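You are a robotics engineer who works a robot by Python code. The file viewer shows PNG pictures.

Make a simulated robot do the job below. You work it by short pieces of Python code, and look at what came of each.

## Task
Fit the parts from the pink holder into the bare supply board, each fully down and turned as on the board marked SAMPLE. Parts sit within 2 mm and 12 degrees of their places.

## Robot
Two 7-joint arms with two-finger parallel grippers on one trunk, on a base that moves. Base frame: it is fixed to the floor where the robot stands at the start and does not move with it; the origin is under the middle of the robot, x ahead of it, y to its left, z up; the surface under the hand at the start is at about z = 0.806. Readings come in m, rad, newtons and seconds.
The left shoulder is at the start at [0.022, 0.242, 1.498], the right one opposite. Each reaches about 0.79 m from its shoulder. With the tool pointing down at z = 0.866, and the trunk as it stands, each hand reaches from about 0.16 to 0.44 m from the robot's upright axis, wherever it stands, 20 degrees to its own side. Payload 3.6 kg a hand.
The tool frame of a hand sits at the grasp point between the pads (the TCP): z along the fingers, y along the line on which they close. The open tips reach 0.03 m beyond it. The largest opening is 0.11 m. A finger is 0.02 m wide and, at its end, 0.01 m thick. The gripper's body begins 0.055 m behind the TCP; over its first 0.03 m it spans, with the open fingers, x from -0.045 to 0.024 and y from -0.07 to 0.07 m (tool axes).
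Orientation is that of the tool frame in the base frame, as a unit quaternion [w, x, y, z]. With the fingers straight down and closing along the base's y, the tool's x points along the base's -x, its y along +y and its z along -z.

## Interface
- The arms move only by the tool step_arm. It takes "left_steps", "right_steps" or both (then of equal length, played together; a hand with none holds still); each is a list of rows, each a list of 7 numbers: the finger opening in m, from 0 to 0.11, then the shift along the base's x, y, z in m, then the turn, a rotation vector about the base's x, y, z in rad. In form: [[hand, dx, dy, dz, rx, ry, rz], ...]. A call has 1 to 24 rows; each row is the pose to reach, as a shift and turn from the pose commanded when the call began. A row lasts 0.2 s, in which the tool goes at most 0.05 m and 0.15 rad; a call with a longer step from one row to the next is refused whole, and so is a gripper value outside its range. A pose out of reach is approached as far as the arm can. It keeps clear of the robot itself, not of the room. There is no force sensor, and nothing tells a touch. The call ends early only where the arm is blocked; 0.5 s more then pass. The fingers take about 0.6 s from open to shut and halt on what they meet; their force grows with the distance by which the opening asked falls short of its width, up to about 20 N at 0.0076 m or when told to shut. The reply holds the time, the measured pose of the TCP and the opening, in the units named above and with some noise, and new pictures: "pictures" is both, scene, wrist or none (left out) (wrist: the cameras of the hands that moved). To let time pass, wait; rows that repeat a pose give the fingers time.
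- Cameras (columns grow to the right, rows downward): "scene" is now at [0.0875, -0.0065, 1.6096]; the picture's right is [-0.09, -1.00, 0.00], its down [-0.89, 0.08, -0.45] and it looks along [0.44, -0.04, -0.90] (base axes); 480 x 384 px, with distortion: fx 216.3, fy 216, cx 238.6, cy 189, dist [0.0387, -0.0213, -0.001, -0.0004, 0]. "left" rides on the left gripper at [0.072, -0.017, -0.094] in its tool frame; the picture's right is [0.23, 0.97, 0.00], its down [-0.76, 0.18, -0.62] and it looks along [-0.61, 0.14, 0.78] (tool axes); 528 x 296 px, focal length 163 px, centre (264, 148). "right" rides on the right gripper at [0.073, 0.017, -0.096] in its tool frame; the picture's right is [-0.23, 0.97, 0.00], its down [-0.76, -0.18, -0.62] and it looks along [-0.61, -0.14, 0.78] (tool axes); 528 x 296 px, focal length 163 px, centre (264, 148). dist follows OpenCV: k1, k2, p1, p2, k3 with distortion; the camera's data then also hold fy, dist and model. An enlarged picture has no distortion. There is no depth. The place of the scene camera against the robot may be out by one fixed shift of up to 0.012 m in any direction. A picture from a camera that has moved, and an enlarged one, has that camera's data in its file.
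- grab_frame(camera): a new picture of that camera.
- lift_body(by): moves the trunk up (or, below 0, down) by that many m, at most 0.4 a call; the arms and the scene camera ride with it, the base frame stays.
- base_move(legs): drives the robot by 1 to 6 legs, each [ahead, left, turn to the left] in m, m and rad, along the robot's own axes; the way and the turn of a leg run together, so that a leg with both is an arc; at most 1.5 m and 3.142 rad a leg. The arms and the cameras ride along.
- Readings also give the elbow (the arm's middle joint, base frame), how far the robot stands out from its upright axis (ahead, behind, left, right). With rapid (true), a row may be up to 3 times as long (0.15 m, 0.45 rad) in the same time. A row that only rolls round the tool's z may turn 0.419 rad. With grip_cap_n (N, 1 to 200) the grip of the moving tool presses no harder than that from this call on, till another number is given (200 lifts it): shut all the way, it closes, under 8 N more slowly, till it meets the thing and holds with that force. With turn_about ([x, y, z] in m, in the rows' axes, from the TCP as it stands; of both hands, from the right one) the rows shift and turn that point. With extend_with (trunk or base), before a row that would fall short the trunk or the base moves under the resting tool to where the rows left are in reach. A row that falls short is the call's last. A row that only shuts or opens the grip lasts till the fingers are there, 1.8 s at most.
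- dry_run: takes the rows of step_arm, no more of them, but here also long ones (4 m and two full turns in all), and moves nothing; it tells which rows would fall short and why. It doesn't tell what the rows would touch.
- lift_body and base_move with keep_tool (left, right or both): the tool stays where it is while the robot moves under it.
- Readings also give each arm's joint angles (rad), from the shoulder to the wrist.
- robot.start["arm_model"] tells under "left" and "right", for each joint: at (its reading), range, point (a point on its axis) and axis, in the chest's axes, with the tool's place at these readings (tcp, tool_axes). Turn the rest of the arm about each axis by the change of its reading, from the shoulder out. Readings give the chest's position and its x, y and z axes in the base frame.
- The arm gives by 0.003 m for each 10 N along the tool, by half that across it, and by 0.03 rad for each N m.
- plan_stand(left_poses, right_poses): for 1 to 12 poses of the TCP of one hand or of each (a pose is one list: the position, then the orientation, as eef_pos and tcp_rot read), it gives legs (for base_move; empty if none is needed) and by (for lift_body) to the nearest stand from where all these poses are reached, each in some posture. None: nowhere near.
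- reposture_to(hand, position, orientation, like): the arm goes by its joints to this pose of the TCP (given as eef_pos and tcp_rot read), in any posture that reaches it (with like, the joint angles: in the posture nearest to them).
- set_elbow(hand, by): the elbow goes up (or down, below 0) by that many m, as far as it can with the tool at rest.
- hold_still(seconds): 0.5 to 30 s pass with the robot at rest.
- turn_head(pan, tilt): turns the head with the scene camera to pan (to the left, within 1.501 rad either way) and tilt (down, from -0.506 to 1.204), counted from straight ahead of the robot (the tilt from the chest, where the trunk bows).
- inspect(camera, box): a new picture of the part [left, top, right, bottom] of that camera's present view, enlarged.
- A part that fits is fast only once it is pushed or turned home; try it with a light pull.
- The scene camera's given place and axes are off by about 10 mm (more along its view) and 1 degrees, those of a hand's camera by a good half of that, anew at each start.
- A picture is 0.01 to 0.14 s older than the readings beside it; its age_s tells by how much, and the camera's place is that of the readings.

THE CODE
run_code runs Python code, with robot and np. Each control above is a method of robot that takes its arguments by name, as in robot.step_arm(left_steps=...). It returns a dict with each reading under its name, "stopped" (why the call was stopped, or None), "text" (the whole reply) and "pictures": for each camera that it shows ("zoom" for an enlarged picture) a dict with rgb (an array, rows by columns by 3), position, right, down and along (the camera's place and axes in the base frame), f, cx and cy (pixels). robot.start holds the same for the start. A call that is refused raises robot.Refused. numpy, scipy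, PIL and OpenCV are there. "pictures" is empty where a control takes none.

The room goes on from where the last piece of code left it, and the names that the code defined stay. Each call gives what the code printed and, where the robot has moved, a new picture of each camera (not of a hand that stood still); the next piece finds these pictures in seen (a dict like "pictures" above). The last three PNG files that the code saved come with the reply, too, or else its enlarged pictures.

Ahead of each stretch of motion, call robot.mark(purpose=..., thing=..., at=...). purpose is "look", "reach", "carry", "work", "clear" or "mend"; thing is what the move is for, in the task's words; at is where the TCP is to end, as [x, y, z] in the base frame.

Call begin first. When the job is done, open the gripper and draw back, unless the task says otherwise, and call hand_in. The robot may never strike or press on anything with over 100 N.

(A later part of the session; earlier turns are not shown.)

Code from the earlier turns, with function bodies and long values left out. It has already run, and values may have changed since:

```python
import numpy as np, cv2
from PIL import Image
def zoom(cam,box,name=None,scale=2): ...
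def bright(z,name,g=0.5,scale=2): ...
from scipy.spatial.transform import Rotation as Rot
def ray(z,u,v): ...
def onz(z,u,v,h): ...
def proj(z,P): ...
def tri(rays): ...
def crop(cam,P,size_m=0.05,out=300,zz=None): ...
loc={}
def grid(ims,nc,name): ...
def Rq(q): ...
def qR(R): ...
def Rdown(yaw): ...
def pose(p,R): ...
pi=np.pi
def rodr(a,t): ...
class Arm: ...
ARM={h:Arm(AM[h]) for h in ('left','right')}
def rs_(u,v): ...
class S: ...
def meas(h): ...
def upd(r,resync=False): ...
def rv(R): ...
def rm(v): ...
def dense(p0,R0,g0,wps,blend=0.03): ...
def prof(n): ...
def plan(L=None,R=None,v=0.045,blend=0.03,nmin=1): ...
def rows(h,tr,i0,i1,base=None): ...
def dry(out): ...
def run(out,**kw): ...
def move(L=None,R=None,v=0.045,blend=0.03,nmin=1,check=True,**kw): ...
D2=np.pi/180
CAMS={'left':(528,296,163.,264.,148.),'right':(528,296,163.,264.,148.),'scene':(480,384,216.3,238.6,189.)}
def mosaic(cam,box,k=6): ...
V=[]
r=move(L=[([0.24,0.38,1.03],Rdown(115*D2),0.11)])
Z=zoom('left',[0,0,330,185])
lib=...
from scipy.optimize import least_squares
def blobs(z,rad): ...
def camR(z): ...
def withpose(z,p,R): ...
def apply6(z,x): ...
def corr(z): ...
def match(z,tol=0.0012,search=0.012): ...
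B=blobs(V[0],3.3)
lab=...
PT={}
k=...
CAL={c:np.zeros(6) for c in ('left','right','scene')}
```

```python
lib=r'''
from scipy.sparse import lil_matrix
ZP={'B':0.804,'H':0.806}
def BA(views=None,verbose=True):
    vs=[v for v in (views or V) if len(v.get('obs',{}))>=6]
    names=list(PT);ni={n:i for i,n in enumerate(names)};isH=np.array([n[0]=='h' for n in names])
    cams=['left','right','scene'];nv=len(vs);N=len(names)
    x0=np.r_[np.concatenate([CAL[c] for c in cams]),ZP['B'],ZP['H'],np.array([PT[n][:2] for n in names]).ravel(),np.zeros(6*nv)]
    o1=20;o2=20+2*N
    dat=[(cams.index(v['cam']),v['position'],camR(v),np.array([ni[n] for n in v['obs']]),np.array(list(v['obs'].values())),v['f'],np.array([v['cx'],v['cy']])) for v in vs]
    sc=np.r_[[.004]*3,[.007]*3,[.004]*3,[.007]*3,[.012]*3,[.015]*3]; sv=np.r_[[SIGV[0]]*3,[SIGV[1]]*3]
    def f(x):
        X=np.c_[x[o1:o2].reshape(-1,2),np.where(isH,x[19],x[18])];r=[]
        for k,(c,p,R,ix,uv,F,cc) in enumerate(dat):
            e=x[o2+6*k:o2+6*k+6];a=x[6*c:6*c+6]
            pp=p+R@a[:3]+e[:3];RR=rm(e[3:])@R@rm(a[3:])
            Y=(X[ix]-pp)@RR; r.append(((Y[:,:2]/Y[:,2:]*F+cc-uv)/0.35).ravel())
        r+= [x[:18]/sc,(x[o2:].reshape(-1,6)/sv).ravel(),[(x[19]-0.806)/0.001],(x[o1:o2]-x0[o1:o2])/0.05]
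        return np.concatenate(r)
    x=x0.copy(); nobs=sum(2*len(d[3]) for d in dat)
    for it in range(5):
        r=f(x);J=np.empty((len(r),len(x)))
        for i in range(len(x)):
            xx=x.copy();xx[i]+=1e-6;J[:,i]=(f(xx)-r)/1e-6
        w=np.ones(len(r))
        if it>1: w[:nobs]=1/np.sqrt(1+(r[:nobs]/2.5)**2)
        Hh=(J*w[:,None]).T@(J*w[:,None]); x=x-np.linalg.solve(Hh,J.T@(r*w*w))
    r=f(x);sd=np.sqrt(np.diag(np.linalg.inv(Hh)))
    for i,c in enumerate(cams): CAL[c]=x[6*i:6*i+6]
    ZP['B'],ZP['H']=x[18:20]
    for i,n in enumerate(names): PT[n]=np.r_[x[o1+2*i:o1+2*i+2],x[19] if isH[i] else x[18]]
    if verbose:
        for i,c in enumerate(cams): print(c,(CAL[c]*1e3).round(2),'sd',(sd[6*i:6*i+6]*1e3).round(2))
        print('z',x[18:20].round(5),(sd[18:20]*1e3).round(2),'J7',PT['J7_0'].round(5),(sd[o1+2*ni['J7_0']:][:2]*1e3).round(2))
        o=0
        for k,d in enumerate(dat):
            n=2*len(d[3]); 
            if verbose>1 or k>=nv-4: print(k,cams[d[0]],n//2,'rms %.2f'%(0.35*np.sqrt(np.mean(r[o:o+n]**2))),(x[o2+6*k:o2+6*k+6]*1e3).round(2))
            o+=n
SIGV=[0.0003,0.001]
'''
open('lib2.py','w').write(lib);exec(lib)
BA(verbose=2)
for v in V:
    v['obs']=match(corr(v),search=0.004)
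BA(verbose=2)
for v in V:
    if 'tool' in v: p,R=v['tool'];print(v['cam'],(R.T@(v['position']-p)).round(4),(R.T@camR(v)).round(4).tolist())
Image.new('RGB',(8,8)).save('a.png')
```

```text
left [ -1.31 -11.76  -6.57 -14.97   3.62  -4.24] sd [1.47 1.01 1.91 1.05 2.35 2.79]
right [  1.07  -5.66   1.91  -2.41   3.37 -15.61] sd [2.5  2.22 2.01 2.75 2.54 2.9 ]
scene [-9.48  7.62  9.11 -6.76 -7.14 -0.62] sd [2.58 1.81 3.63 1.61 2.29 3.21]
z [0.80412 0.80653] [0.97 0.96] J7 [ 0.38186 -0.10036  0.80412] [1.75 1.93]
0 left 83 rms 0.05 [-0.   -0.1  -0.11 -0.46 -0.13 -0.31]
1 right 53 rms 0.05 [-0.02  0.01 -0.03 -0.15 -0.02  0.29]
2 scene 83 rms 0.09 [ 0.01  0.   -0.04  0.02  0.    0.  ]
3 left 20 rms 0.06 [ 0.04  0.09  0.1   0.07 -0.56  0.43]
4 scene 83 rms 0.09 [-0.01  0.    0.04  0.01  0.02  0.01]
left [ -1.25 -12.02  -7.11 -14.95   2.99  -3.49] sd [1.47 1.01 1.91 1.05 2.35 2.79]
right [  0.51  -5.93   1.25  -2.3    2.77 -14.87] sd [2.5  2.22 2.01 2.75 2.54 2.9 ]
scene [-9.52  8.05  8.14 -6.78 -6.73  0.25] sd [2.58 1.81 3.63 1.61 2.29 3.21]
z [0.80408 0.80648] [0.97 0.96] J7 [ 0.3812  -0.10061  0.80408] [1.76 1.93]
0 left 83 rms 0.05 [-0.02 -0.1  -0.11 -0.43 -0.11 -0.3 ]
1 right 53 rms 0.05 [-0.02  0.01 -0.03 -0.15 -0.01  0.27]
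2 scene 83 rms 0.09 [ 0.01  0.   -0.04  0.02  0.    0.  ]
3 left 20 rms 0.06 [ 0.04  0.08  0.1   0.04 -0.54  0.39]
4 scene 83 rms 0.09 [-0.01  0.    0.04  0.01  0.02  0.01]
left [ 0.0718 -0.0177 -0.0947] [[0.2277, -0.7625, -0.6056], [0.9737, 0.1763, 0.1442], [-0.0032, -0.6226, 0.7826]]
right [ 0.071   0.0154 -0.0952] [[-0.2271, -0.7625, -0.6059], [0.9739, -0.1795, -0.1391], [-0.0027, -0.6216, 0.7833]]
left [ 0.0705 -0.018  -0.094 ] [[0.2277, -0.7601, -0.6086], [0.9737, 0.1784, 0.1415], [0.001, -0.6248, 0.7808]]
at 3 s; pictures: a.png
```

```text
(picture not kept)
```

```python
v=mosaic('right',[245,0,490,85]); v['obs']=match(corr(v),search=0.004); V.append(v)
print(v['position'],V[1]['position'],(rv(camR(v)@camR(V[1]).T)*1e3).round(2))
com=[n for n in v['obs'] if n in V[1]['obs']]
print(np.mean([v['obs'][n]-V[1]['obs'][n] for n in com],0),np.mean([proj(v,PT[n])-proj(V[1],PT[n]) for n in com],0))
# ---- stand search
rng=np.random.default_rng(0)
def iks(h,p,R,ch,n=10,marg=0.08):
    "all-ish IK solutions; ch=(pos,yaw)"
    C=rm([0,0,ch[1]]); pl=C.T@(np.array(p)-ch[0]);Rl=C.T@R; A=ARM[h];out=[]
    for i in range(n):
        q=A.lim[:,0]+rng.random(7)*(A.lim[:,1]-A.lim[:,0]); q[:4]=[rng.uniform(0,1.2),rng.uniform(0,1.2),rng.uniform(-1,1),rng.uniform(0.6,2)]
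        q,e=A.ik(pl,Rl,q,40,marg)
        if e<5e-4:
            el=C@A.fk(q)[2][3]+ch[0]; out.append((q,el))
    return out
# wrist-centre test only (fast): reach and wrist bend over the elbow circle
def feas(h,p,zt,ch):
    C=rm([0,0,ch[1]]); sg=1 if h=='left' else -1
    sh=np.array([0.0194,sg*0.2418,0]); w=C.T@(np.array(p)-0.19*np.array(zt)-ch[0]); z=C.T@zt
    d=w-sh;L=np.linalg.norm(d); a,b=0.313,0.289
    if L>0.595 or L<0.21: return None
    u=d/L; m=(a*a-b*b+L*L)/(2*L); r_=np.sqrt(a*a-m*m)
    e1=np.cross(u,[0,0,1.]);e1/=np.linalg.norm(e1);e2=np.cross(u,e1)
    t=np.linspace(0,2*pi,72); E=sh+m*u+r_*(np.outer(np.cos(t),e1)+np.outer(np.sin(t),e2))
    ab=np.arcsin(sg*(E[:,1]-sh[1])/a); bend=np.degrees(np.arccos((w-E)@z/b))
    ok=(ab>-0.35)&(bend<112)&(E[:,2]<0.1)
    if not ok.any(): return None
    i=np.argmin(np.where(ok,E[:,2],9)); return round(L,3),round(bend[i]),round(E[i,2]+ch[0][2],2),round(ab[i],2)
dn=np.array([0,0,-1.])
for base in [(0.13,-0.08,0),(0.14,-0.1,-0.1),(0.14,-0.06,-0.15),(0.08,-0.08,0)]:
  for lift in (-0.2,-0.27,-0.33):
    ch=(np.array([base[0],base[1],1.4976+lift]),base[2]);print(base,lift)
    print('  L',{n:feas('left',[loc[n][0],loc[n][1],0.822],dn,ch) for n in ('blueB','orange','hsA','grA','whB','RV4','whA')})
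    print('  R',[feas('right',[x,y,0.845],dn,ch) for x,y in [(0.49,-0.09),(0.39,-0.1),(0.4,-0.25),(0.5,-0.24)]])
Image.new('RGB',(8,8)).save('a.png')
```

```text
float64(1.01), np.float64(-0.33)), 'RV4': (np.float64(0.414), 95, np.float64(0.98), np.float64(-0.02)), 'whA': (np.float64(0.345), 92, np.float64(1.0), np.float64(0.17))}
  R [(np.float64(0.489), 95, np.float64(1.01), np.float64(-0.24)), (np.float64(0.42), 99, np.float64(0.99), np.float64(-0.1)), (np.float64(0.37), 100, np.float64(0.99), np.float64(0.01)), (np.float64(0.446), 98, np.float64(0.99), np.float64(-0.07))]
(0.13, -0.08, 0) -0.27
  L {'blueB': None, 'orange': None, 'hsA': (np.float64(0.551), 92, np.float64(1.0), np.float64(-0.19)), 'grA': (np.float64(0.566), 83, np.float64(1.04), np.float64(-0.35)), 'whB': (np.float64(0.466), 103, np.float64(0.94), np.float64(-0.35)), 'RV4': (np.float64(0.37), 109, np.float64(0.92), np.float64(-0.06)), 'whA': (np.float64(0.29), 107, np.float64(0.93), np.float64(0.15))}
  R [(np.float64(0.455), 108, np.float64(0.95), np.float64(-0.26)), (np.float64(0.38), 112, np.float64(0.93), np.float64(-0.3)), (np.float64(0.324), 112, np.float64(0.93), np.float64(-0.3)), (np.float64(0.408), 112, np.float64(0.93), np.float64(-0.08))]
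(0.13, -0.08, 0) -0.33
  L {'blueB': (np.float64(0.59), 87, np.float64(1.03), np.float64(-0.13)), 'orange': (np.float64(0.582), 90, np.float64(1.01), np.float64(-0.19)), 'hsA': (np.float64(0.531), 102, np.float64(0.95), np.float64(-0.2)), 'grA': (np.float64(0.546), 95, np.float64(0.99), np.float64(-0.33)), 'whB': (np.float64(0.441), 111, np.float64(0.91), np.float64(-0.33)), 'RV4': (np.float64(0.338), 109, np.float64(0.92), np.float64(0.15)), 'whA': (np.float64(0.248), 110, np.float64(0.91), np.float64(0.54))}
  R [(np.float64(0.433), 111, np.float64(0.93), np.float64(0.01)), (np.float64(0.353), 111, np.float64(0.93), np.float64(0.15)), (np.float64(0.292), 110, np.float64(0.94), np.float64(0.58)), (np.float64(0.384), 109, np.float64(0.94), np.float64(0.41))]
(0.14, -0.1, -0.1) -0.2
  L {'blueB': None, 'orange': None, 'hsA': (np.float64(0.548), 84, np.float64(1.04), np.float64(-0.09)), 'grA': (np.float64(0.561), 81, np.float64(1.05), np.float64(-0.34)), 'whB': (np.float64(0.473), 93, np.float64(1.0), np.float64(-0.24)), 'RV4': (np.float64(0.387), 95, np.float64(0.99), np.float64(0.07)), 'whA': (np.float64(0.324), 89, np.float64(1.02), np.float64(0.19))}
  R [(np.float64(0.509), 93, np.float64(1.02), np.float64(-0.32)), (np.float64(0.439), 99, np.float64(0.99), np.float64(-0.17)), (np.float64(0.384), 100, np.float64(0.98), np.float64(-0.01)), (np.float64(0.461), 97, np.float64(1.0), np.float64(-0.12))]
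(0.14, -0.1, -0.1) -0.27
  L {'blueB': (np.float64(0.574), 86, np.float64(1.03), np.float64(-0.01)), 'orange': (np.float64(0.566), 88, np.float64(1.02), np.float64(-0.06)), 'hsA': (np.float64(0.515), 98, np.float64(0.97), np.float64(-0.08)), 'grA': (np.float64(0.529), 96, np.float64(0.98), np.float64(-0.33)), 'whB': (np.float64(0.434), 106, np.float64(0.93), np.float64(-0.27)), 'RV4': (np.float64(0.338), 110, np.float64(0.91), np.float64(0.04)), 'whA': (np.float64(0.264), 104, np.float64(0.94), np.float64(0.18))}
  R [(np.float64(0.476), 106, np.float64(0.96), np.float64(-0.35)), (np.float64(0.401), 112, np.float64(0.93), np.float64(-0.26)), (np.float64(0.34), 111, np.float64(0.93), np.float64(-0.31)), (np.float64(0.425), 110, np.float64(0.93), np.float64(-0.14))]
(0.14, -0.1, -0.1) -0.33
  L {'blueB': (np.float64(0.554), 98, np.float64(0.97), np.float64(-0.01)), 'orange': (np.float64(0.546), 99, np.float64(0.96), np.float64(-0.06)), 'hsA': (np.float64(0.493), 108, np.float64(0.92), np.float64(-0.09)), 'grA': (np.float64(0.507), 106, np.float64(0.93), np.float64(-0.34)), 'whB': (np.float64(0.408), 111, np.float64(0.91), np.float64(-0.17)), 'RV4': (np.float64(0.304), 110, np.float64(0.91), np.float64(0.27)), 'whA': (np.float64(0.218), 111, np.float64(0.91), np.float64(0.6))}
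  R [(np.float64(0.455), 111, np.float64(0.93), np.float64(-0.15)), (np.float64(0.376), 110, np.float64(0.94), np.float64(0.02)), (np.float64(0.31), 109, np.float64(0.94), np.float64(0.46)), (np.float64(0.401), 111, np.float64(0.93), np.float64(0.25))]
(0.14, -0.06, -0.15) -0.2
  L {'blueB': None, 'orange': (np.float64(0.593), 71, np.float64(1.1), np.float64(-0.09)), 'hsA': (np.float64(0.548), 84, np.float64(1.04), np.float64(-0.1)), 'grA': (np.float64(0.576), 77, np.float64(1.08), np.float64(-0.34)), 'whB': (np.float64(0.497), 91, np.float64(1.01), np.float64(-0.32)), 'RV4': (np.float64(0.403), 95, np.float64(0.98), np.float64(0.02)), 'whA': (np.float64(0.33), 90, np.float64(1.01), np.float64(0.24))}
  R [(np.float64(0.499), 94, np.float64(1.02), np.float64(-0.28)), (np.float64(0.425), 99, np.float64(0.99), np.float64(-0.12)), (np.float64(0.385), 100, np.float64(0.98), np.float64(-0.01)), (np.float64(0.464), 97, np.float64(1.0), np.float64(-0.11))]
(0.14, -0.06, -0.15) -0.27
  L {'blueB': (np.float64(0.568), 88, np.float64(1.02), np.float64(-0.03)), 'orange': (np.float64(0.563), 89, np.float64(1.02), np.float64(-0.08)), 'hsA': (np.float64(0.515), 98, np.float64(0.97), np.float64(-0.1)), 'grA': (np.float64(0.544), 93, np.float64(1.0), np.float64(-0.35)), 'whB': (np.float64(0.46), 104, np.float64(0.94), np.float64(-0.35)), 'RV4': (np.float64(0.357), 110, np.float64(0.91), np.float64(-0.02)), 'whA': (np.float64(0.271), 105, np.float64(0.94), np.float64(0.22))}
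  R [(np.float64(0.465), 107, np.float64(0.95), np.float64(-0.31)), (np.float64(0.386), 112, np.float64(0.93), np.float64(-0.04)), (np.float64(0.341), 111, np.float64(0.93), np.float64(-0.31)), (np.float64(0.428), 110, np.float64(0.93), np.float64(-0.12))]
(0.14, -0.06, -0.15) -0.33
  L {'blueB': (np.float64(0.548), 99, np.float64(0.97), np.float64(-0.02)), 'orange': (np.float64(0.543), 100, np.float64(0.96), np.float64(-0.08)), 'hsA': (np.float64(0.493), 108, np.float64(0.92), np.float64(-0.11)), 'grA': (np.float64(0.523), 103, np.float64(0.95), np.float64(-0.35)), 'whB': (np.float64(0.435), 111, np.float64(0.91), np.float64(-0.27)), 'RV4': (np.float64(0.324), 110, np.float64(0.91), np.float64(0.18)), 'whA': (np.float64(0.227), 111, np.float64(0.91), np.float64(0.55))}
  R [(np.float64(0.444), 112, np.float64(0.93), np.float64(-0.1)), (np.float64(0.36), 110, np.float64(0.93), np.float64(0.1)), (np.float64(0.311), 109, np.float64(0.94), np.float64(0.52)), (np.float64(0.404), 111, np.float64(0.93), np.float64(0.28))]
(0.08, -0.08, 0) -0.2
  L {'blueB': None, 'orange': None, 'hsA': None, 'grA': None, 'whB': (np.float64(0.524), 87, np.float64(1.03), np.float64(-0.34)), 'RV4': (np.float64(0.44), 95, np.float64(0.99), np.float64(-0.09)), 'whA': (np.float64(0.372), 95, np.float64(0.99), np.float64(0.08))}
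  R [(np.float64(0.525), 91, np.float64(1.03), np.float64(-0.28)), (np.float64(0.45), 98, np.float64(0.99), np.float64(-0.17)), (np.float64(0.406), 100, np.float64(0.99), np.float64(-0.03)), (np.float64(0.486), 95, np.float64(1.01), np.float64(-0.09))]
(0.08, -0.08, 0) -0.27
  L {'blueB': None, 'orange': None, 'hsA': None, 'grA': None, 'whB': (np.float64(0.489), 100, np.float64(0.96), np.float64(-0.34)), 'RV4': (np.float64(0.399), 108, np.float64(0.92), np.float64(-0.12)), 'whA': (np.float64(0.321), 109, np.float64(0.92), np.float64(0.06))}
  R [(np.float64(0.493), 104, np.float64(0.97), np.float64(-0.3)), (np.float64(0.413), 111, np.float64(0.93), np.float64(-0.2)), (np.float64(0.364), 112, np.float64(0.93), np.float64(0.21)), (np.float64(0.452), 108, np.float64(0.94), np.float64(-0.1))]
(0.08, -0.08, 0) -0.33
  L {'blueB': None, 'orange': None, 'hsA': (np.float64(0.577), 92, np.float64(1.0), np.float64(-0.22)), 'grA': None, 'whB': (np.float64(0.466), 109, np.float64(0.92), np.float64(-0.34)), 'RV4': (np.float64(0.37), 111, np.float64(0.91), np.float64(0.11)), 'whA': (np.float64(0.284), 110, np.float64(0.91), np.float64(0.49))}
  R [(np.float64(0.473), 112, np.float64(0.93), np.float64(-0.15)), (np.float64(0.389), 112, np.float64(0.93), np.float64(0.1)), (np.float64(0.336), 111, np.float64(0.93), np.float64(0.48)), (np.float64(0.43), 111, np.float64(0.93), np.float64(0.27))]
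at 3 s; pictures: a.png
```

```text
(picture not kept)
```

```python
np.set_printoptions(suppress=True,legacy='1.25')
print(V[-1]['position'],V[1]['position'],(rv(camR(V[-1])@camR(V[1]).T)*1e3).round(2))
print(np.mean([V[-1]['obs'][n]-V[1]['obs'][n] for n in com],0),np.mean([proj(V[-1],PT[n])-proj(V[1],PT[n]) for n in com],0))
robot.mark(purpose='reach',thing='stand at the supply board',at=[0.412,0.264,1.03])
r=robot.base_move(legs=[[0.135,-0.084,-0.1]]);upd(r,True);print(r['text'])
def box_of(cam,P,pad=8):
    g=robot.grab_frame(camera=cam)['pictures'][cam]; g['cam']=cam; g=corr(g)
    P=np.array(P).reshape(-1,3); P=P[(P-g['position'])@g['along']>0.02]; uv=proj(g,P); W,H=CAMS[cam][:2]
    uv=uv[(uv[:,0]>-5)&(uv[:,0]<W+5)&(uv[:,1]>-5)&(uv[:,1]<H+5)]
    if len(uv)==0: return None
    return [uv[:,0].min()-pad,uv[:,1].min()-pad,uv[:,0].max()+pad,uv[:,1].max()+pad]
def calview(cam,search=0.005,only=None):
    b=box_of(cam,[PT[n] for n in PT if only is None or (n[0]=='h')==(only=='H')])
    if b is None: return None
    v=mosaic(cam,b); c=corr(v); v['obs']=match(c,search=search)
    if len(v['obs'])>=6:
        V.append(v); print(cam,len(v['obs']),'offset px',np.mean([v['obs'][n]-proj(c,PT[n]) for n in v['obs']],0).round(1))
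    return v
for c in ('left','right','scene'): calview(c,0.012)
BA()
def nopic(): Image.new('RGB',(8,8)).save('a.png')
nopic()
```

```text
[ 0.4062 -0.2478  1.2433] [ 0.4065 -0.248   1.243 ] [-0.06  0.23 -0.08]
[-0.91627204  1.46563419] [-0.811896    1.45864183]
t: 5.6
left_eef_pos: [0.4083, 0.2634, 1.0297]
left_tcp_rot: [0.0, 0.58, 0.815, 0.004]
left_grip_width: 0.1097
left_joint angles: [-0.372, 0.731, -0.052, 1.981, 1.194, -1.78, -0.276]
left_elbow: [0.1375, 0.3608, 1.2726]
right_eef_pos: [0.5799, -0.4013, 1.1477]
right_tcp_rot: [0.0, 0.051, 0.999, 0.0]
right_grip_width: 0.1101
right_joint angles: [0.567, -0.175, 0.284, 1.477, 1.765, 2.59, 1.799]
right_elbow: [0.3211, -0.3076, 1.2556]
trunk travel left (down, up): [-0.612, 0.152]
robot x, y, heading: [0.1354, -0.0919, -0.099]
stands out: [0.53, 0.309, 0.524, 0.334]
chest position: [0.1326, -0.0898, 1.4983]
chest axes: [[0.9949, -0.1003, -0.0057], [0.1003, 0.995, -0.0003], [0.0057, -0.0003, 1.0]]
head pan, tilt: [-0.086, 1.11]
left 46 offset px [-2.7  2.4]
scene 75 offset px [1.6 0.1]
left [ -0.94 -13.11  -9.09 -14.95   0.79  -0.7 ] sd [0.71 0.7  1.13 0.75 1.39 1.77]
right [ -1.47  -7.09  -1.22  -2.04   0.32 -12.38] sd [1.13 1.51 1.29 2.17 1.6  1.91]
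scene [-9.7   9.9   4.91 -6.56 -5.09  3.54] sd [1.3  1.19 2.04 1.28 1.48 2.02]
z [0.80392 0.80634] [0.95 0.95] J7 [ 0.37871 -0.10157  0.80392] [0.83 0.87]
4 scene 83 rms 0.09 [-0.03  0.03  0.09  0.01  0.09  0.01]
5 right 53 rms 0.05 [-0.02  0.03 -0.02 -0.1   0.01  0.09]
6 left 46 rms 0.05 [-0.    0.21  0.09  0.41 -0.42  0.45]
7 scene 75 rms 0.09 [ 0.03 -0.06 -0.1  -0.01 -0.14 -0.01]
at 6 s; pictures: scene, right, left, a.png
```

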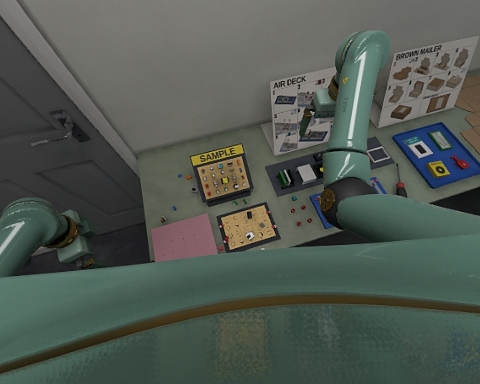

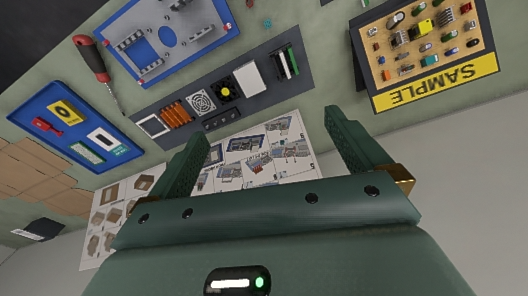

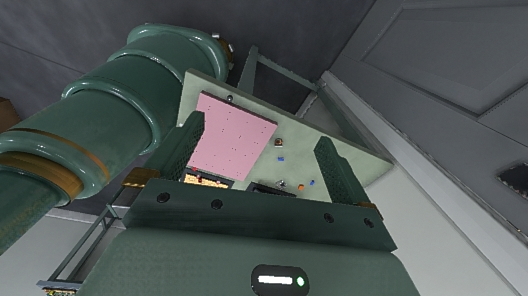

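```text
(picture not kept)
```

```python
SIGV=[0.00006,0.0001]
BA(verbose=2)
bright(zoom('right',[300,0,528,150]),'a.png',0.7)
bright(zoom('left',[240,110,400,200]),'b.png',0.7)
bright(zoom('right',[0,0,320,200]),'c.png',0.7,3)
```

```text
left [ -0.66 -13.78  -9.61 -15.43   0.08   0.16] sd [0.21 0.6  0.77 0.31 0.43 0.42]
right [ -1.47  -8.22  -1.81  -2.45   0.09 -11.41] sd [0.37 1.01 0.91 2.01 0.6  0.6 ]
scene [-9.65 11.19  4.52 -5.95 -5.39  4.47] sd [0.64 0.94 0.95 0.95 0.71 0.46]
z [0.80396 0.80633] [0.94 0.94] J7 [ 0.37783 -0.10117  0.80396] [0.21 0.2 ]
0 left 83 rms 0.06 [-0.   -0.   -0.02 -0.02  0.01 -0.05]
1 right 53 rms 0.05 [ 0.   -0.01  0.01 -0.   -0.01  0.01]
2 scene 83 rms 0.09 [-0.01  0.03  0.    0.06  0.02  0.03]
3 left 20 rms 0.09 [ 0.02 -0.06  0.08 -0.12 -0.07 -0.01]
4 scene 83 rms 0.09 [-0.01  0.03  0.01  0.06  0.02  0.03]
5 right 53 rms 0.05 [-0.    0.01 -0.01  0.    0.01 -0.01]
6 left 46 rms 0.10 [-0.01  0.07 -0.06  0.12  0.03  0.06]
7 scene 75 rms 0.10 [ 0.02 -0.06 -0.01 -0.13 -0.03 -0.06]
at 6 s; pictures: a.png, b.png, c.png
```

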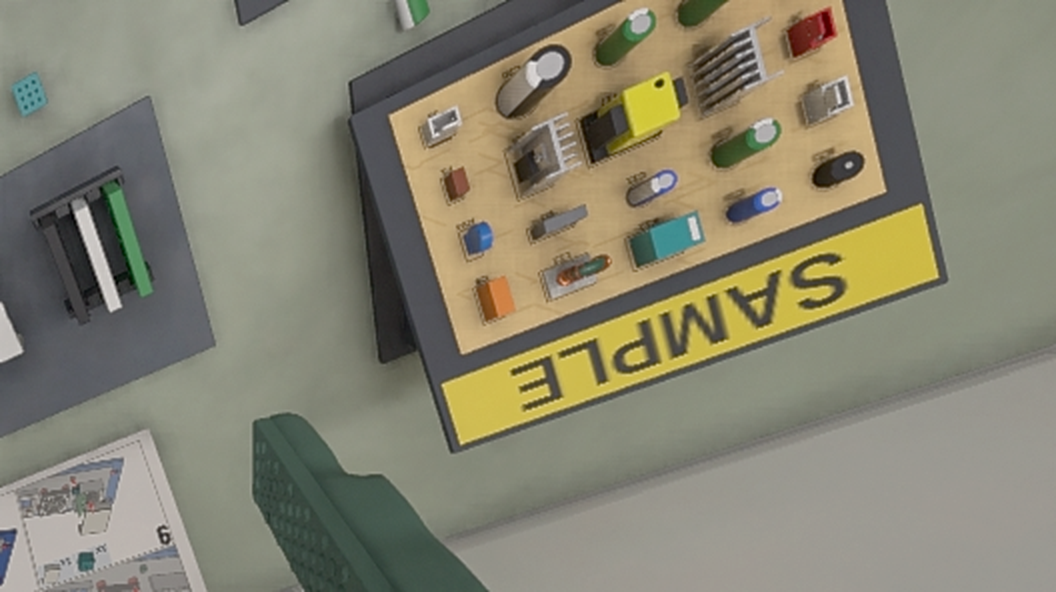

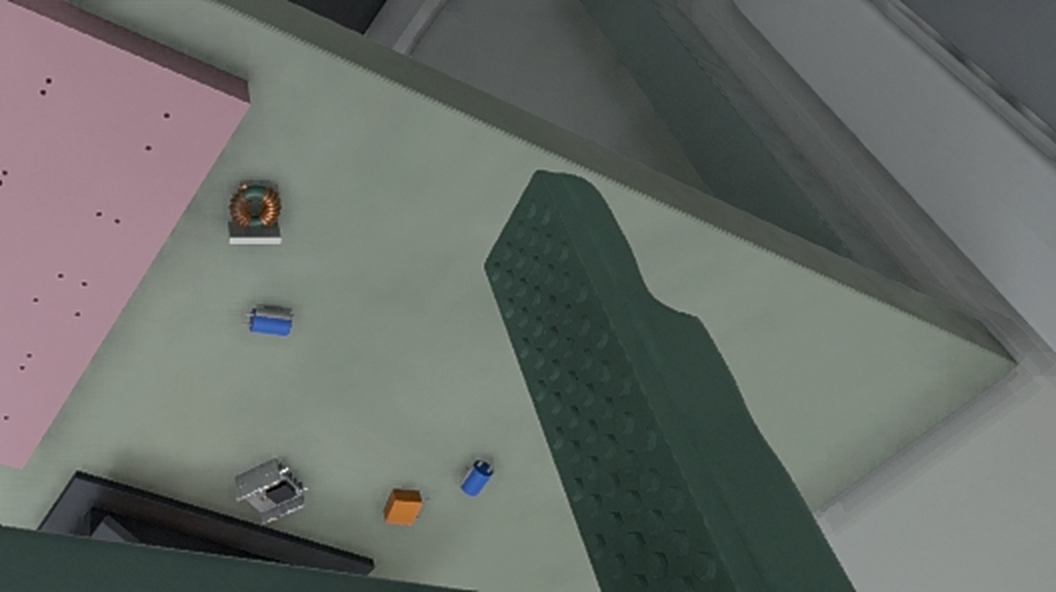

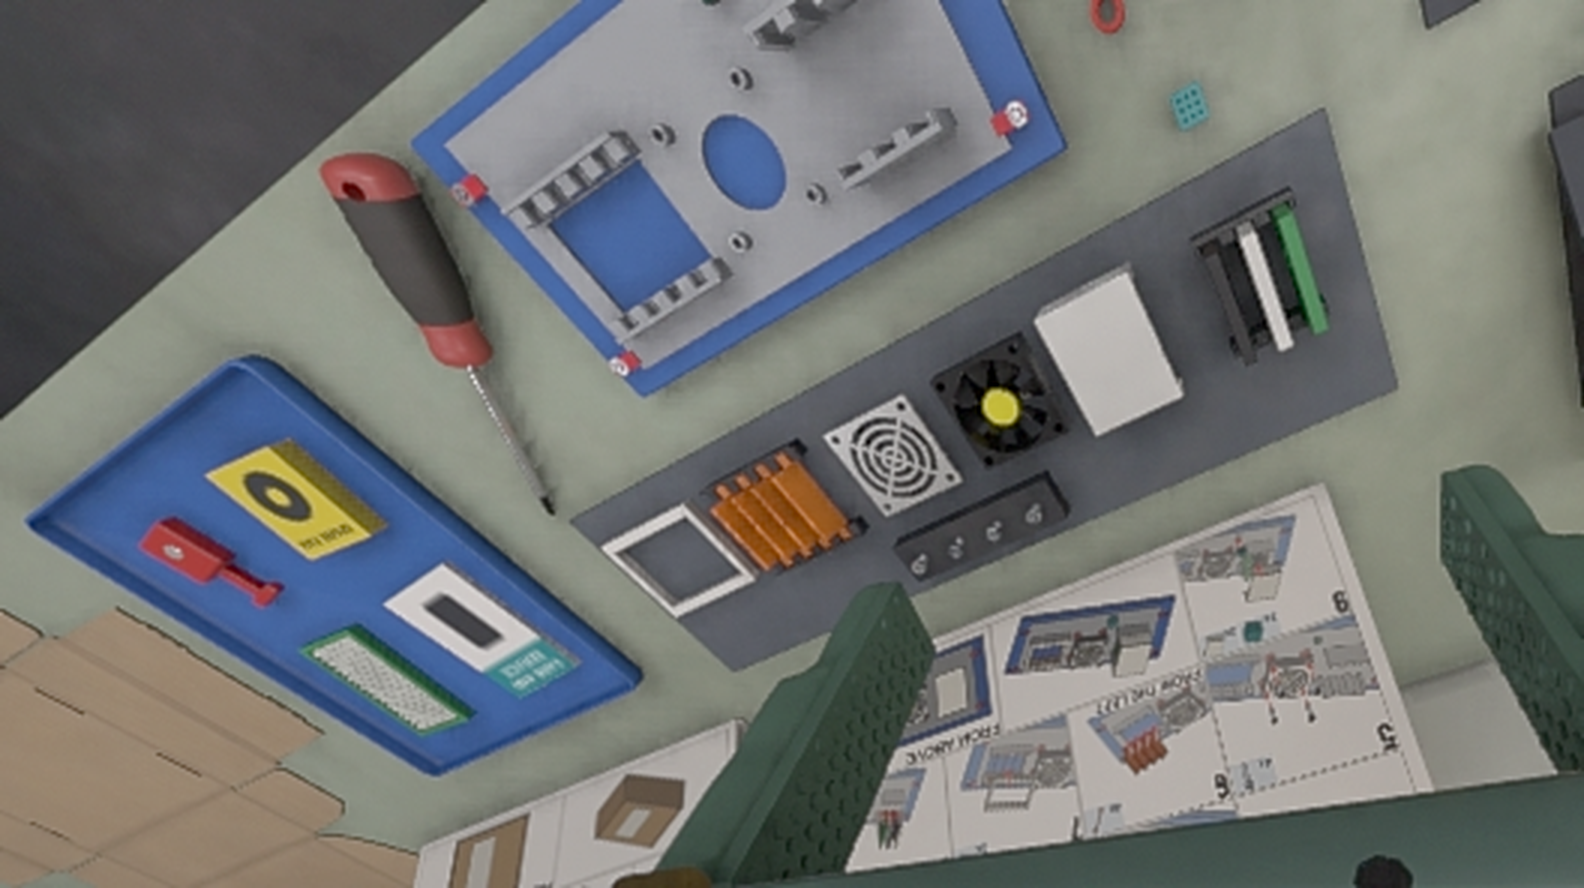

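```python
lib=r'''
NS={'left':[],'right':[]}
def addN(h,z):
    p,R=meas(h); NS[h].append((R.T@(z['position']-p),R.T@camR(z)))
def getN(h):
    return np.mean([a for a,b in NS[h]],0),Rot.from_matrix(np.array([b for a,b in NS[h]])).mean().as_matrix()
def toolof(z):
    "tool pose from the (noise-free) raw camera pose"
    raw=z.get('raw',z); t,Q=getN(z['cam']); R=camR(raw)@Q.T; return raw['position']-R@t,R
def tool(h,add=False):
    g=robot.grab_frame(camera=h)['pictures'][h]; g['cam']=h
    if add: addN(h,g)
    return toolof(g)
def intool(z):
    "corrected view expressed in its own tool's frame"
    p,R=toolof(z); return withpose(z,R.T@(z['position']-p),R.T@camR(z))
def onplane(z,u,v,n,d):
    p,r=ray(z,u,v); n=np.array(n,float); return p+r*(d-p@n)/(r@n)
'''
open('lib3.py','w').write(lib);exec(lib)
for v in V:
    if 'tool' in v: p,R=v['tool'];NS[v['cam']].append((R.T@(v['position']-p),R.T@camR(v)))
tool('right',True)
for h in NS: print(h,getN(h)[0].round(4),np.std([a for a,b in NS[h]],0).round(4))
ims=[]
for h in ('left','right'):
    for sg in (-1,1):
        g=robot.grab_frame(camera=h)['pictures'][h]; g['cam']=h; g=intool(corr(g))
        uv=proj(g,[0,sg*0.057,0.022]); z=mosaic(h,[uv[0]-24,uv[1]-22,uv[0]+24,uv[1]+22]); z=intool(corr(z))
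        im=(255*(z['rgb']/255.)**0.55).astype(np.uint8).copy()
        for x in (-0.01,0.01):
            for zz in (0.03,0.02,0.01):
                u=proj(z,[x,sg*0.055,zz])-0.5; cv2.circle(im,(int(round(u[0])),int(round(u[1]))),2,(255,0,0),-1)
        u=proj(z,[0.01,sg*0.065,0.03])-0.5; cv2.circle(im,(int(round(u[0])),int(round(u[1]))),2,(255,255,0),-1)
        ims.append(im)
grid(ims,2,'a.png')
```

```text
left [ 0.071  -0.0178 -0.0944] [0.0006 0.0002 0.0003]
right [ 0.0715  0.0152 -0.0953] [0.0007 0.0002 0.    ]
at 6 s; pictures: a.png
```

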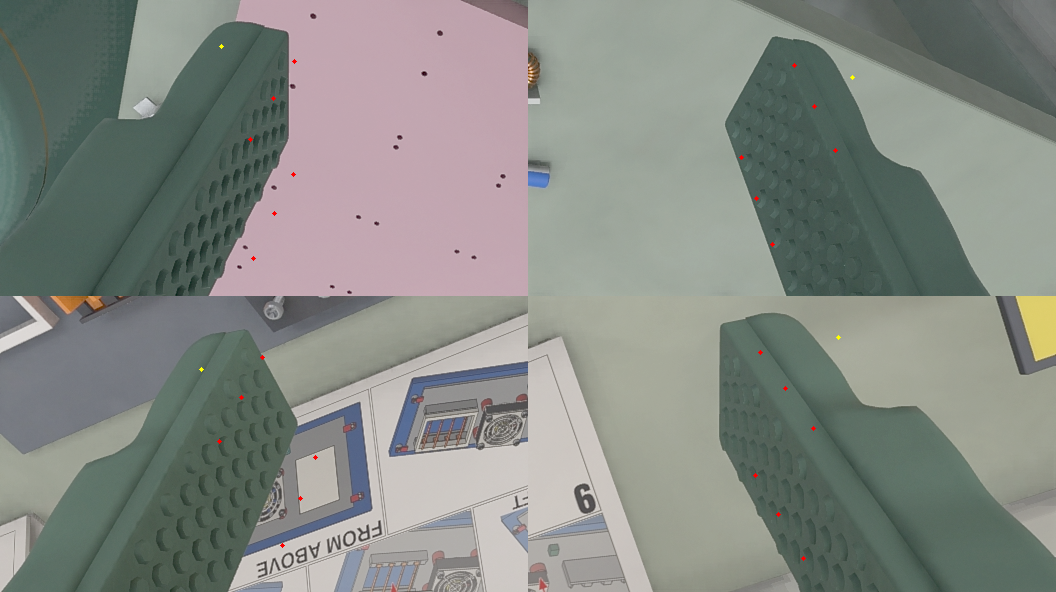

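```python
ZF={}
for h in ('left','right'):
    for sg in (-1,1):
        g=robot.grab_frame(camera=h)['pictures'][h]; g['cam']=h; g=intool(corr(g))
        uv=proj(g,[0,sg*0.057,0.022]); ZF[h,sg]=mosaic(h,[uv[0]-24,uv[1]-22,uv[0]+24,uv[1]+22])
FC={('left',-1):[(289,32),(289,139)],('left',1):[(245,36),(197,124)],('right',-1):[(247,34),(297.5,125)],('right',1):[(192,27),(191.5,141)]}
def tipcheck():
  for h,w in (('left',0.1097),('right',0.1101)):
    for k in range(2):
        rs=[]
        for sg in (-1,1):
            p,d=ray(intool(corr(ZF[h,sg])),*FC[h,sg][k]); rs.append((p-[0,sg*w/2,0],d))
        X,e=tri(rs); print(h,k,(X*1e3).round(2),round(e[0]*1e3,2))
    print(intool(corr(ZF[h,1]))['position'].round(4))
tipcheck()
ims=[]
for k,z in ZF.items():
    for c in FC[k]:
        im=(255*(z['rgb']/255.)**0.55).astype(np.uint8); s=5
        M=np.array([[s,0,130-s*(c[0]-0.5)],[0,s,130-s*(c[1]-0.5)]]); im=cv2.warpAffine(im,M,(260,260),flags=cv2.INTER_CUBIC); cv2.circle(im,(130,130),2,(255,0,0),-1); ims.append(im)
grid(ims,4,'a.png')
```

```text
left 0 [11.12 -2.46 35.76] 0.02
left 1 [-7.75 -2.39 35.61] 0.06
[ 0.0872 -0.0222 -0.0933]
right 0 [11.99 -3.57 36.33] 0.22
right 1 [-6.61 -3.48 36.49] 0.08
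[ 0.0792  0.0155 -0.0916]
at 6 s; pictures: a.png
```

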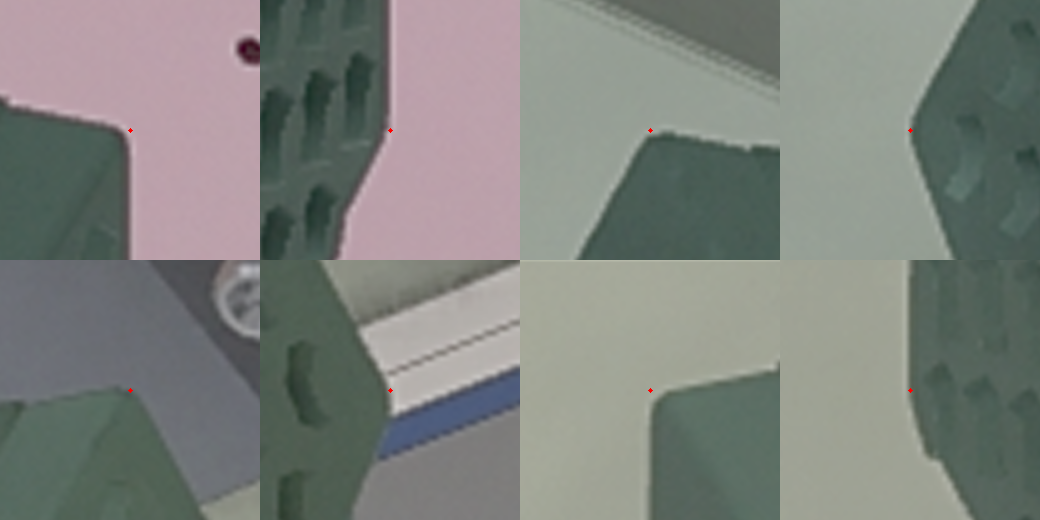

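```python
robot.mark(purpose='reach',thing='heat sink lying on the supply board',at=[0.41,-0.10,1.17])
r=move(L=[([0.41,-0.10,1.17],Rdown(120*D2),0.07)],R=[([0.47,-0.35,1.25],Rdown(255*D2),0.045)])
for h in ('left','right'): tool(h,True)
for c in ('left','right'): calview(c,0.012)
BA(); tipcheck(); nopic()
```

```text
['every row is in reach', "right hand would fall short: row 4, 5, 6, 7, 8, 9, 10, 11, 12, 13, 14 (row 4: the arm would meet the robot's body; short by 0.007 m and 0.07 rad; another posture of the arm reaches the last pose; with extend_with the robot looks for a place from which the rows are in reach)"]
Traceback (most recent call last):
  File "code24", line 2, in <module>
    r=move(L=[([0.41,-0.10,1.17],Rdown(120*D2),0.07)],R=[([0.47,-0.35,1.25],Rdown(255*D2),0.045)])
  File "code13", line 72, in move
    if any('short' in t and 'no row' not in t.lower() for t in d): print(d); raise RuntimeError('dry run')
                                                                             ^^^^^^^^^^^^^^^^^^^^^^^^^^^^^
RuntimeError: dry run
at 6 s; pictures: scene
```

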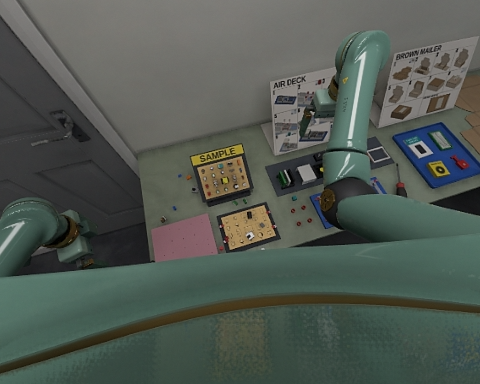

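```python
for p in ([0.47,-0.35,1.25],[0.47,-0.35,1.20],[0.47,-0.35,1.15],[0.52,-0.36,1.22]):
    for az in (140,175,210,255):
        d=dry(plan(R=[(p,Rdown(az*D2),0.045)]))[0]; print(p,az,d[:20] if 'every' in d else d[d.find('('):][:90])
def bend(h,q):
    p,R,P,A=ARM[h].fk(q); f=P[5]-P[3]; return np.degrees(np.arccos(f@R[:,2]/np.linalg.norm(f)))
print([bend(h,S.r[h+'_joint angles']) for h in ARM])
nopic()
```

```text
[0.47, -0.35, 1.25] 140 (row 3: the arm would meet the robot's body; short by 0.031 m and 0.122 rad; another postu
[0.47, -0.35, 1.25] 175 (row 2: the arm would meet the robot's body; short by 0.027 m and 0.0 rad; another posture
[0.47, -0.35, 1.25] 210 (row 3: the arm would meet the robot's body; short by 0.031 m and 0.122 rad; another postu
[0.47, -0.35, 1.25] 255 (row 4: the arm would meet the robot's body; short by 0.007 m and 0.07 rad; another postur
[0.47, -0.35, 1.2] 140 (row 3: the arm would meet the robot's body; short by 0.021 m and 0.087 rad; another postu
[0.47, -0.35, 1.2] 175 (row 2: the arm would meet the robot's body; short by 0.031 m and 0.0 rad; another posture
[0.47, -0.35, 1.2] 210 (row 3: the arm would meet the robot's body; short by 0.021 m and 0.105 rad; another postu
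[0.47, -0.35, 1.2] 255 (row 5: the arm would meet the robot's body; short by 0.008 m and 0.087 rad; another postu
[0.47, -0.35, 1.15] 140 every row is in reac
[0.47, -0.35, 1.15] 175 every row is in reac
[0.47, -0.35, 1.15] 210 every row is in reac
[0.47, -0.35, 1.15] 255 (row 7: the arm would meet the robot's body; short by 0.012 m and 0.14 rad; another postur
[0.52, -0.36, 1.22] 140 (row 3: the arm would meet the robot's body; short by 0.007 m and 0.035 rad; another postu
[0.52, -0.36, 1.22] 175 (row 2: the arm would meet the robot's body; short by 0.02 m and 0.0 rad; another posture 
[0.52, -0.36, 1.22] 210 (row 3: the arm would meet the robot's body; short by 0.009 m and 0.052 rad; another postu
[0.52, -0.36, 1.22] 255 (row 6: the arm would meet the robot's body; short by 0.009 m and 0.122 rad; another postu
[79.93784275212009, 107.3552685199158]
at 6 s; pictures: scene, a.png
```

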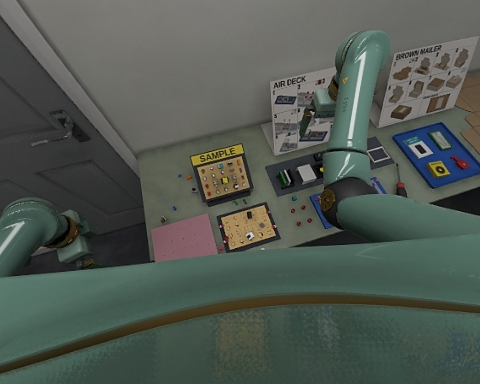

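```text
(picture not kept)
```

```python
lib=r'''
def chest(dz=0):
    return np.array(S.r['chest position'])+[0,0,dz],np.array(S.r['chest axes']).T
def ikel(h,p,R,q,ez,dz=0,it=80):
    "IK from seed q with the elbow at world height ez (soft)"
    c,C=chest(dz);A=ARM[h];pl=C.T@(np.array(p)-c);Rl=C.T@R
    def f(q):
        pp,RR,P,_=A.fk(q); return np.r_[(pp-pl)*100,rv(RR@Rl.T)*20,((C@P[3]+c)[2]-ez)*1]
    s=least_squares(f,np.clip(q,A.lim[:,0]+0.06,A.lim[:,1]-0.06),bounds=(A.lim[:,0]+0.05,A.lim[:,1]-0.05),max_nfev=it)
    return s.x,np.linalg.norm(s.fun[:6])/100,C@A.fk(s.x)[2][3]+c
def sols(h,p,R,ez,dz=0,n=16):
    out=[];A=ARM[h]
    for i in range(n):
        q=A.lim[:,0]+rng.random(7)*(A.lim[:,1]-A.lim[:,0]); q[:4]=[0.6,0.7,rng.uniform(-1,1),1.6]
        q,e,el=ikel(h,p,R,q,ez,dz)
        if e<3e-4 and all(np.abs(q-o[0]).max()>0.15 for o in out): out.append((q,el))
    return out
'''
open('lib4.py','w').write(lib);exec(lib)
for nm,h,p,R,ez in [('park','right',[0.47,-0.35,1.03],Rdown(255*D2),1.17),('hand','right',[0.45,-0.17,1.0],Rdown(255*D2),1.16),('ins','right',[0.45,-0.12,0.85],Rdown(187*D2),1.1),('ins','right',[0.41,-0.24,0.85],Rdown(187*D2),1.1),
     ('pick','left',[0.41,-0.16,0.84],Rdown(115*D2),1.08),('hand','left',[0.45,-0.14,0.96],np.column_stack([[0,0,-1],[1,0,0],[0,-1,0]]),1.05)]:
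    for q,el in sols(h,p,R,ez,-0.22): print(nm,h,q.round(2),el.round(2),round(bend(h,q)))
nopic()
```

```text
park right [ 0.99  0.88 -1.07  2.11  2.06 -2.22  0.48] [ 0.29 -0.57  1.17] 100
park right [ 0.99  0.88 -1.07  2.11 -2.66  2.22  2.05] [ 0.29 -0.57  1.17] 100
hand right [ 1.15  0.39 -1.43  2.01  1.93 -2.12  0.88] [ 0.39 -0.45  1.16] 96
hand right [ 1.15  0.39 -1.43  2.01 -2.66  2.12  2.57] [ 0.39 -0.45  1.16] 96
ins right [ 0.97  0.21 -1.65  1.63  1.48 -1.7   1.79] [ 0.38 -0.39  1.1 ] 78
ins right [ 0.06 -0.35 -0.46  1.63  0.56 -2.32  1.05] [ 0.18 -0.22  0.99] 100
ins right [ 0.06 -0.35 -0.46  1.63  1.99  2.32  2.48] [ 0.18 -0.22  0.99] 100
ins right [ 0.21  0.37 -0.79  1.97  2.71  2.32  2.95] [ 0.2  -0.43  0.99] 100
ins right [ 0.86  0.61 -1.58  1.97  1.39 -1.71  1.71] [ 0.32 -0.51  1.1 ] 78
ins right [ 0.86  0.61 -1.58  1.97 -2.8   1.71 -2.47] [ 0.32 -0.51  1.1 ] 78
ins right [-0.14 -0.35 -0.15  1.97  0.5  -2.35  0.65] [ 0.13 -0.22  0.99] 101
ins right [-0.14 -0.35 -0.15  1.97  1.88  2.35  2.04] [ 0.13 -0.22  0.99] 101
ins right [ 0.64  0.59 -1.32  1.97  1.37 -1.91  1.67] [ 0.28 -0.5   1.06] 86
ins right [ 0.45  0.52 -1.08  1.97  1.35 -2.09  1.62] [ 0.25 -0.48  1.03] 92
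pick left [ 0.9   0.09 -1.66  1.6   1.43 -1.76  1.09] [0.42 0.12 1.08] 80
pick left [ 0.01 -0.35 -0.6   1.6   2.03  2.26  1.86] [0.19 0.02 0.99] 98
pick left [ 1.07  0.06 -1.85  1.6  -2.57  1.56 -2.95] [0.44 0.11 1.12] 72
pick left [ 0.01 -0.35 -0.6   1.6   0.53 -2.26  0.35] [0.19 0.02 0.99] 98
hand left [-0.11 -0.35  0.1   1.74  1.89 -1.98 -0.9 ] [0.16 0.05 0.98] 91
hand left [ 0.52  0.64 -1.29  1.74 -0.48  0.52  0.86] [0.33 0.3  1.05] 31
hand left [ 0.38  0.59 -1.09  1.74  2.62 -0.59 -1.75] [0.3  0.29 1.03] 34
hand left [ 0.74  0.66 -1.58  1.74 -2.81 -0.5  -2.47] [0.37 0.3  1.08] 30
hand left [ 0.28  0.54 -0.95  1.74  2.44 -0.68 -1.58] [0.28 0.28 1.01] 38
at 6 s; pictures: a.png
```

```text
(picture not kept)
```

```python
def repost(h,p,R,like):
    r=robot.reposture_to(hand=h,position=[float(a) for a in p],orientation=qR(R),like=[float(a) for a in like]); upd(r); S.cmd[h]=(np.array(p,float),R)
    pp,RR=meas(h); print(h,'t',r['t'],r['stopped'],pp.round(4),'err',((pp-p)*1e3).round(1),(rv(RR@R.T)*1e3).round(0),'q',np.round(r[h+'_joint angles'],2),'elbow',r[h+'_elbow']); return r
robot.mark(purpose='reach',thing='right hand beside the supply board',at=[0.47,-0.35,1.25])
repost('right',[0.47,-0.35,1.25],Rdown(255*D2),[0.99,0.88,-1.07,2.11,2.06,-2.22,0.48])
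robot.mark(purpose='reach',thing='heat sink lying on the supply board',at=[0.41,-0.10,1.17])
r=move(L=[([0.41,-0.10,1.17],Rdown(120*D2),0.07)])
print(r['left_elbow'],r['chest position'])
for h in ('left','right'): tool(h,True)
for c in ('left','right'): calview(c,0.012)
BA(); tipcheck(); nopic()
```

```text
right t 11.5 None [ 0.4703 -0.3491  1.2488] err [ 0.3  0.9 -1.2] [-2.  3.  1.] q [ 0.98  0.87 -1.05  2.11  2.08 -2.25  0.51] elbow [0.2969, -0.5748, 1.3871]
left t 14.5 [ 0.409  -0.1008  1.1716] err [-1.  -0.8  1.6] mrad [-5. -1. -3.] grip 0.0701 q [ 0.79  0.27 -1.28  2.04  1.81 -2.43  1.52]
[0.4031, 0.181, 1.2878] [0.1337, -0.0912, 1.4994]
left 60 offset px [ 1.3 -3.9]
right 73 offset px [-4.1  0.9]
left [ -0.47 -13.68  -8.31 -16.49   1.42  -0.25] sd [0.13 0.59 0.74 0.27 0.25 0.19]
right [ -0.41  -8.09  -0.26  -2.42   1.62 -11.24] sd [0.22 0.61 0.75 0.29 0.38 0.33]
scene [-10.21  10.72   6.8   -5.73  -5.95   3.93] sd [0.56 0.87 0.85 0.9  0.63 0.24]
z [0.8038  0.80654] [0.94 0.94] J7 [ 0.37905 -0.10027  0.8038 ] [0.09 0.09]
6 left 46 rms 0.22 [-0.14  0.26 -0.17  0.38  0.16  0.01]
7 scene 75 rms 0.10 [-0.04  0.04 -0.01  0.1   0.09  0.04]
8 left 60 rms 0.16 [ 0.29 -0.03  0.01 -0.04 -0.36  0.2 ]
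9 right 73 rms 0.34 [-0.11  0.14  0.02  0.18  0.17 -0.28]
left 0 [10.36 -1.78 36.77] 0.03
left 1 [-8.51 -1.7  36.62] 0.04
[ 0.0864 -0.0216 -0.0923]
right 0 [11.36 -2.43 37.16] 0.24
right 1 [-7.24 -2.32 37.32] 0.09
[ 0.0786  0.0164 -0.0908]
at 15 s; pictures: scene, right, left, a.png
```

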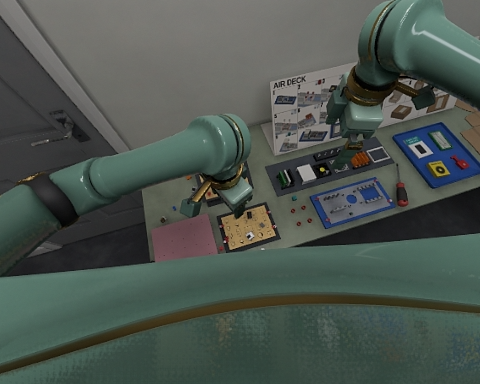

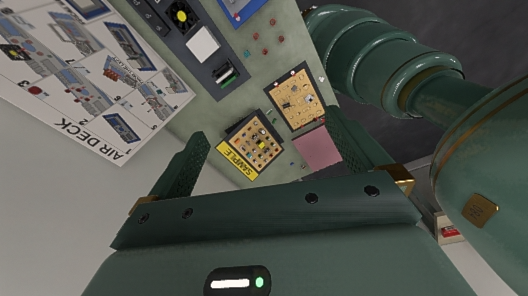

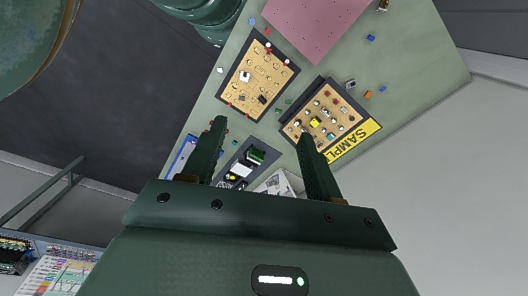

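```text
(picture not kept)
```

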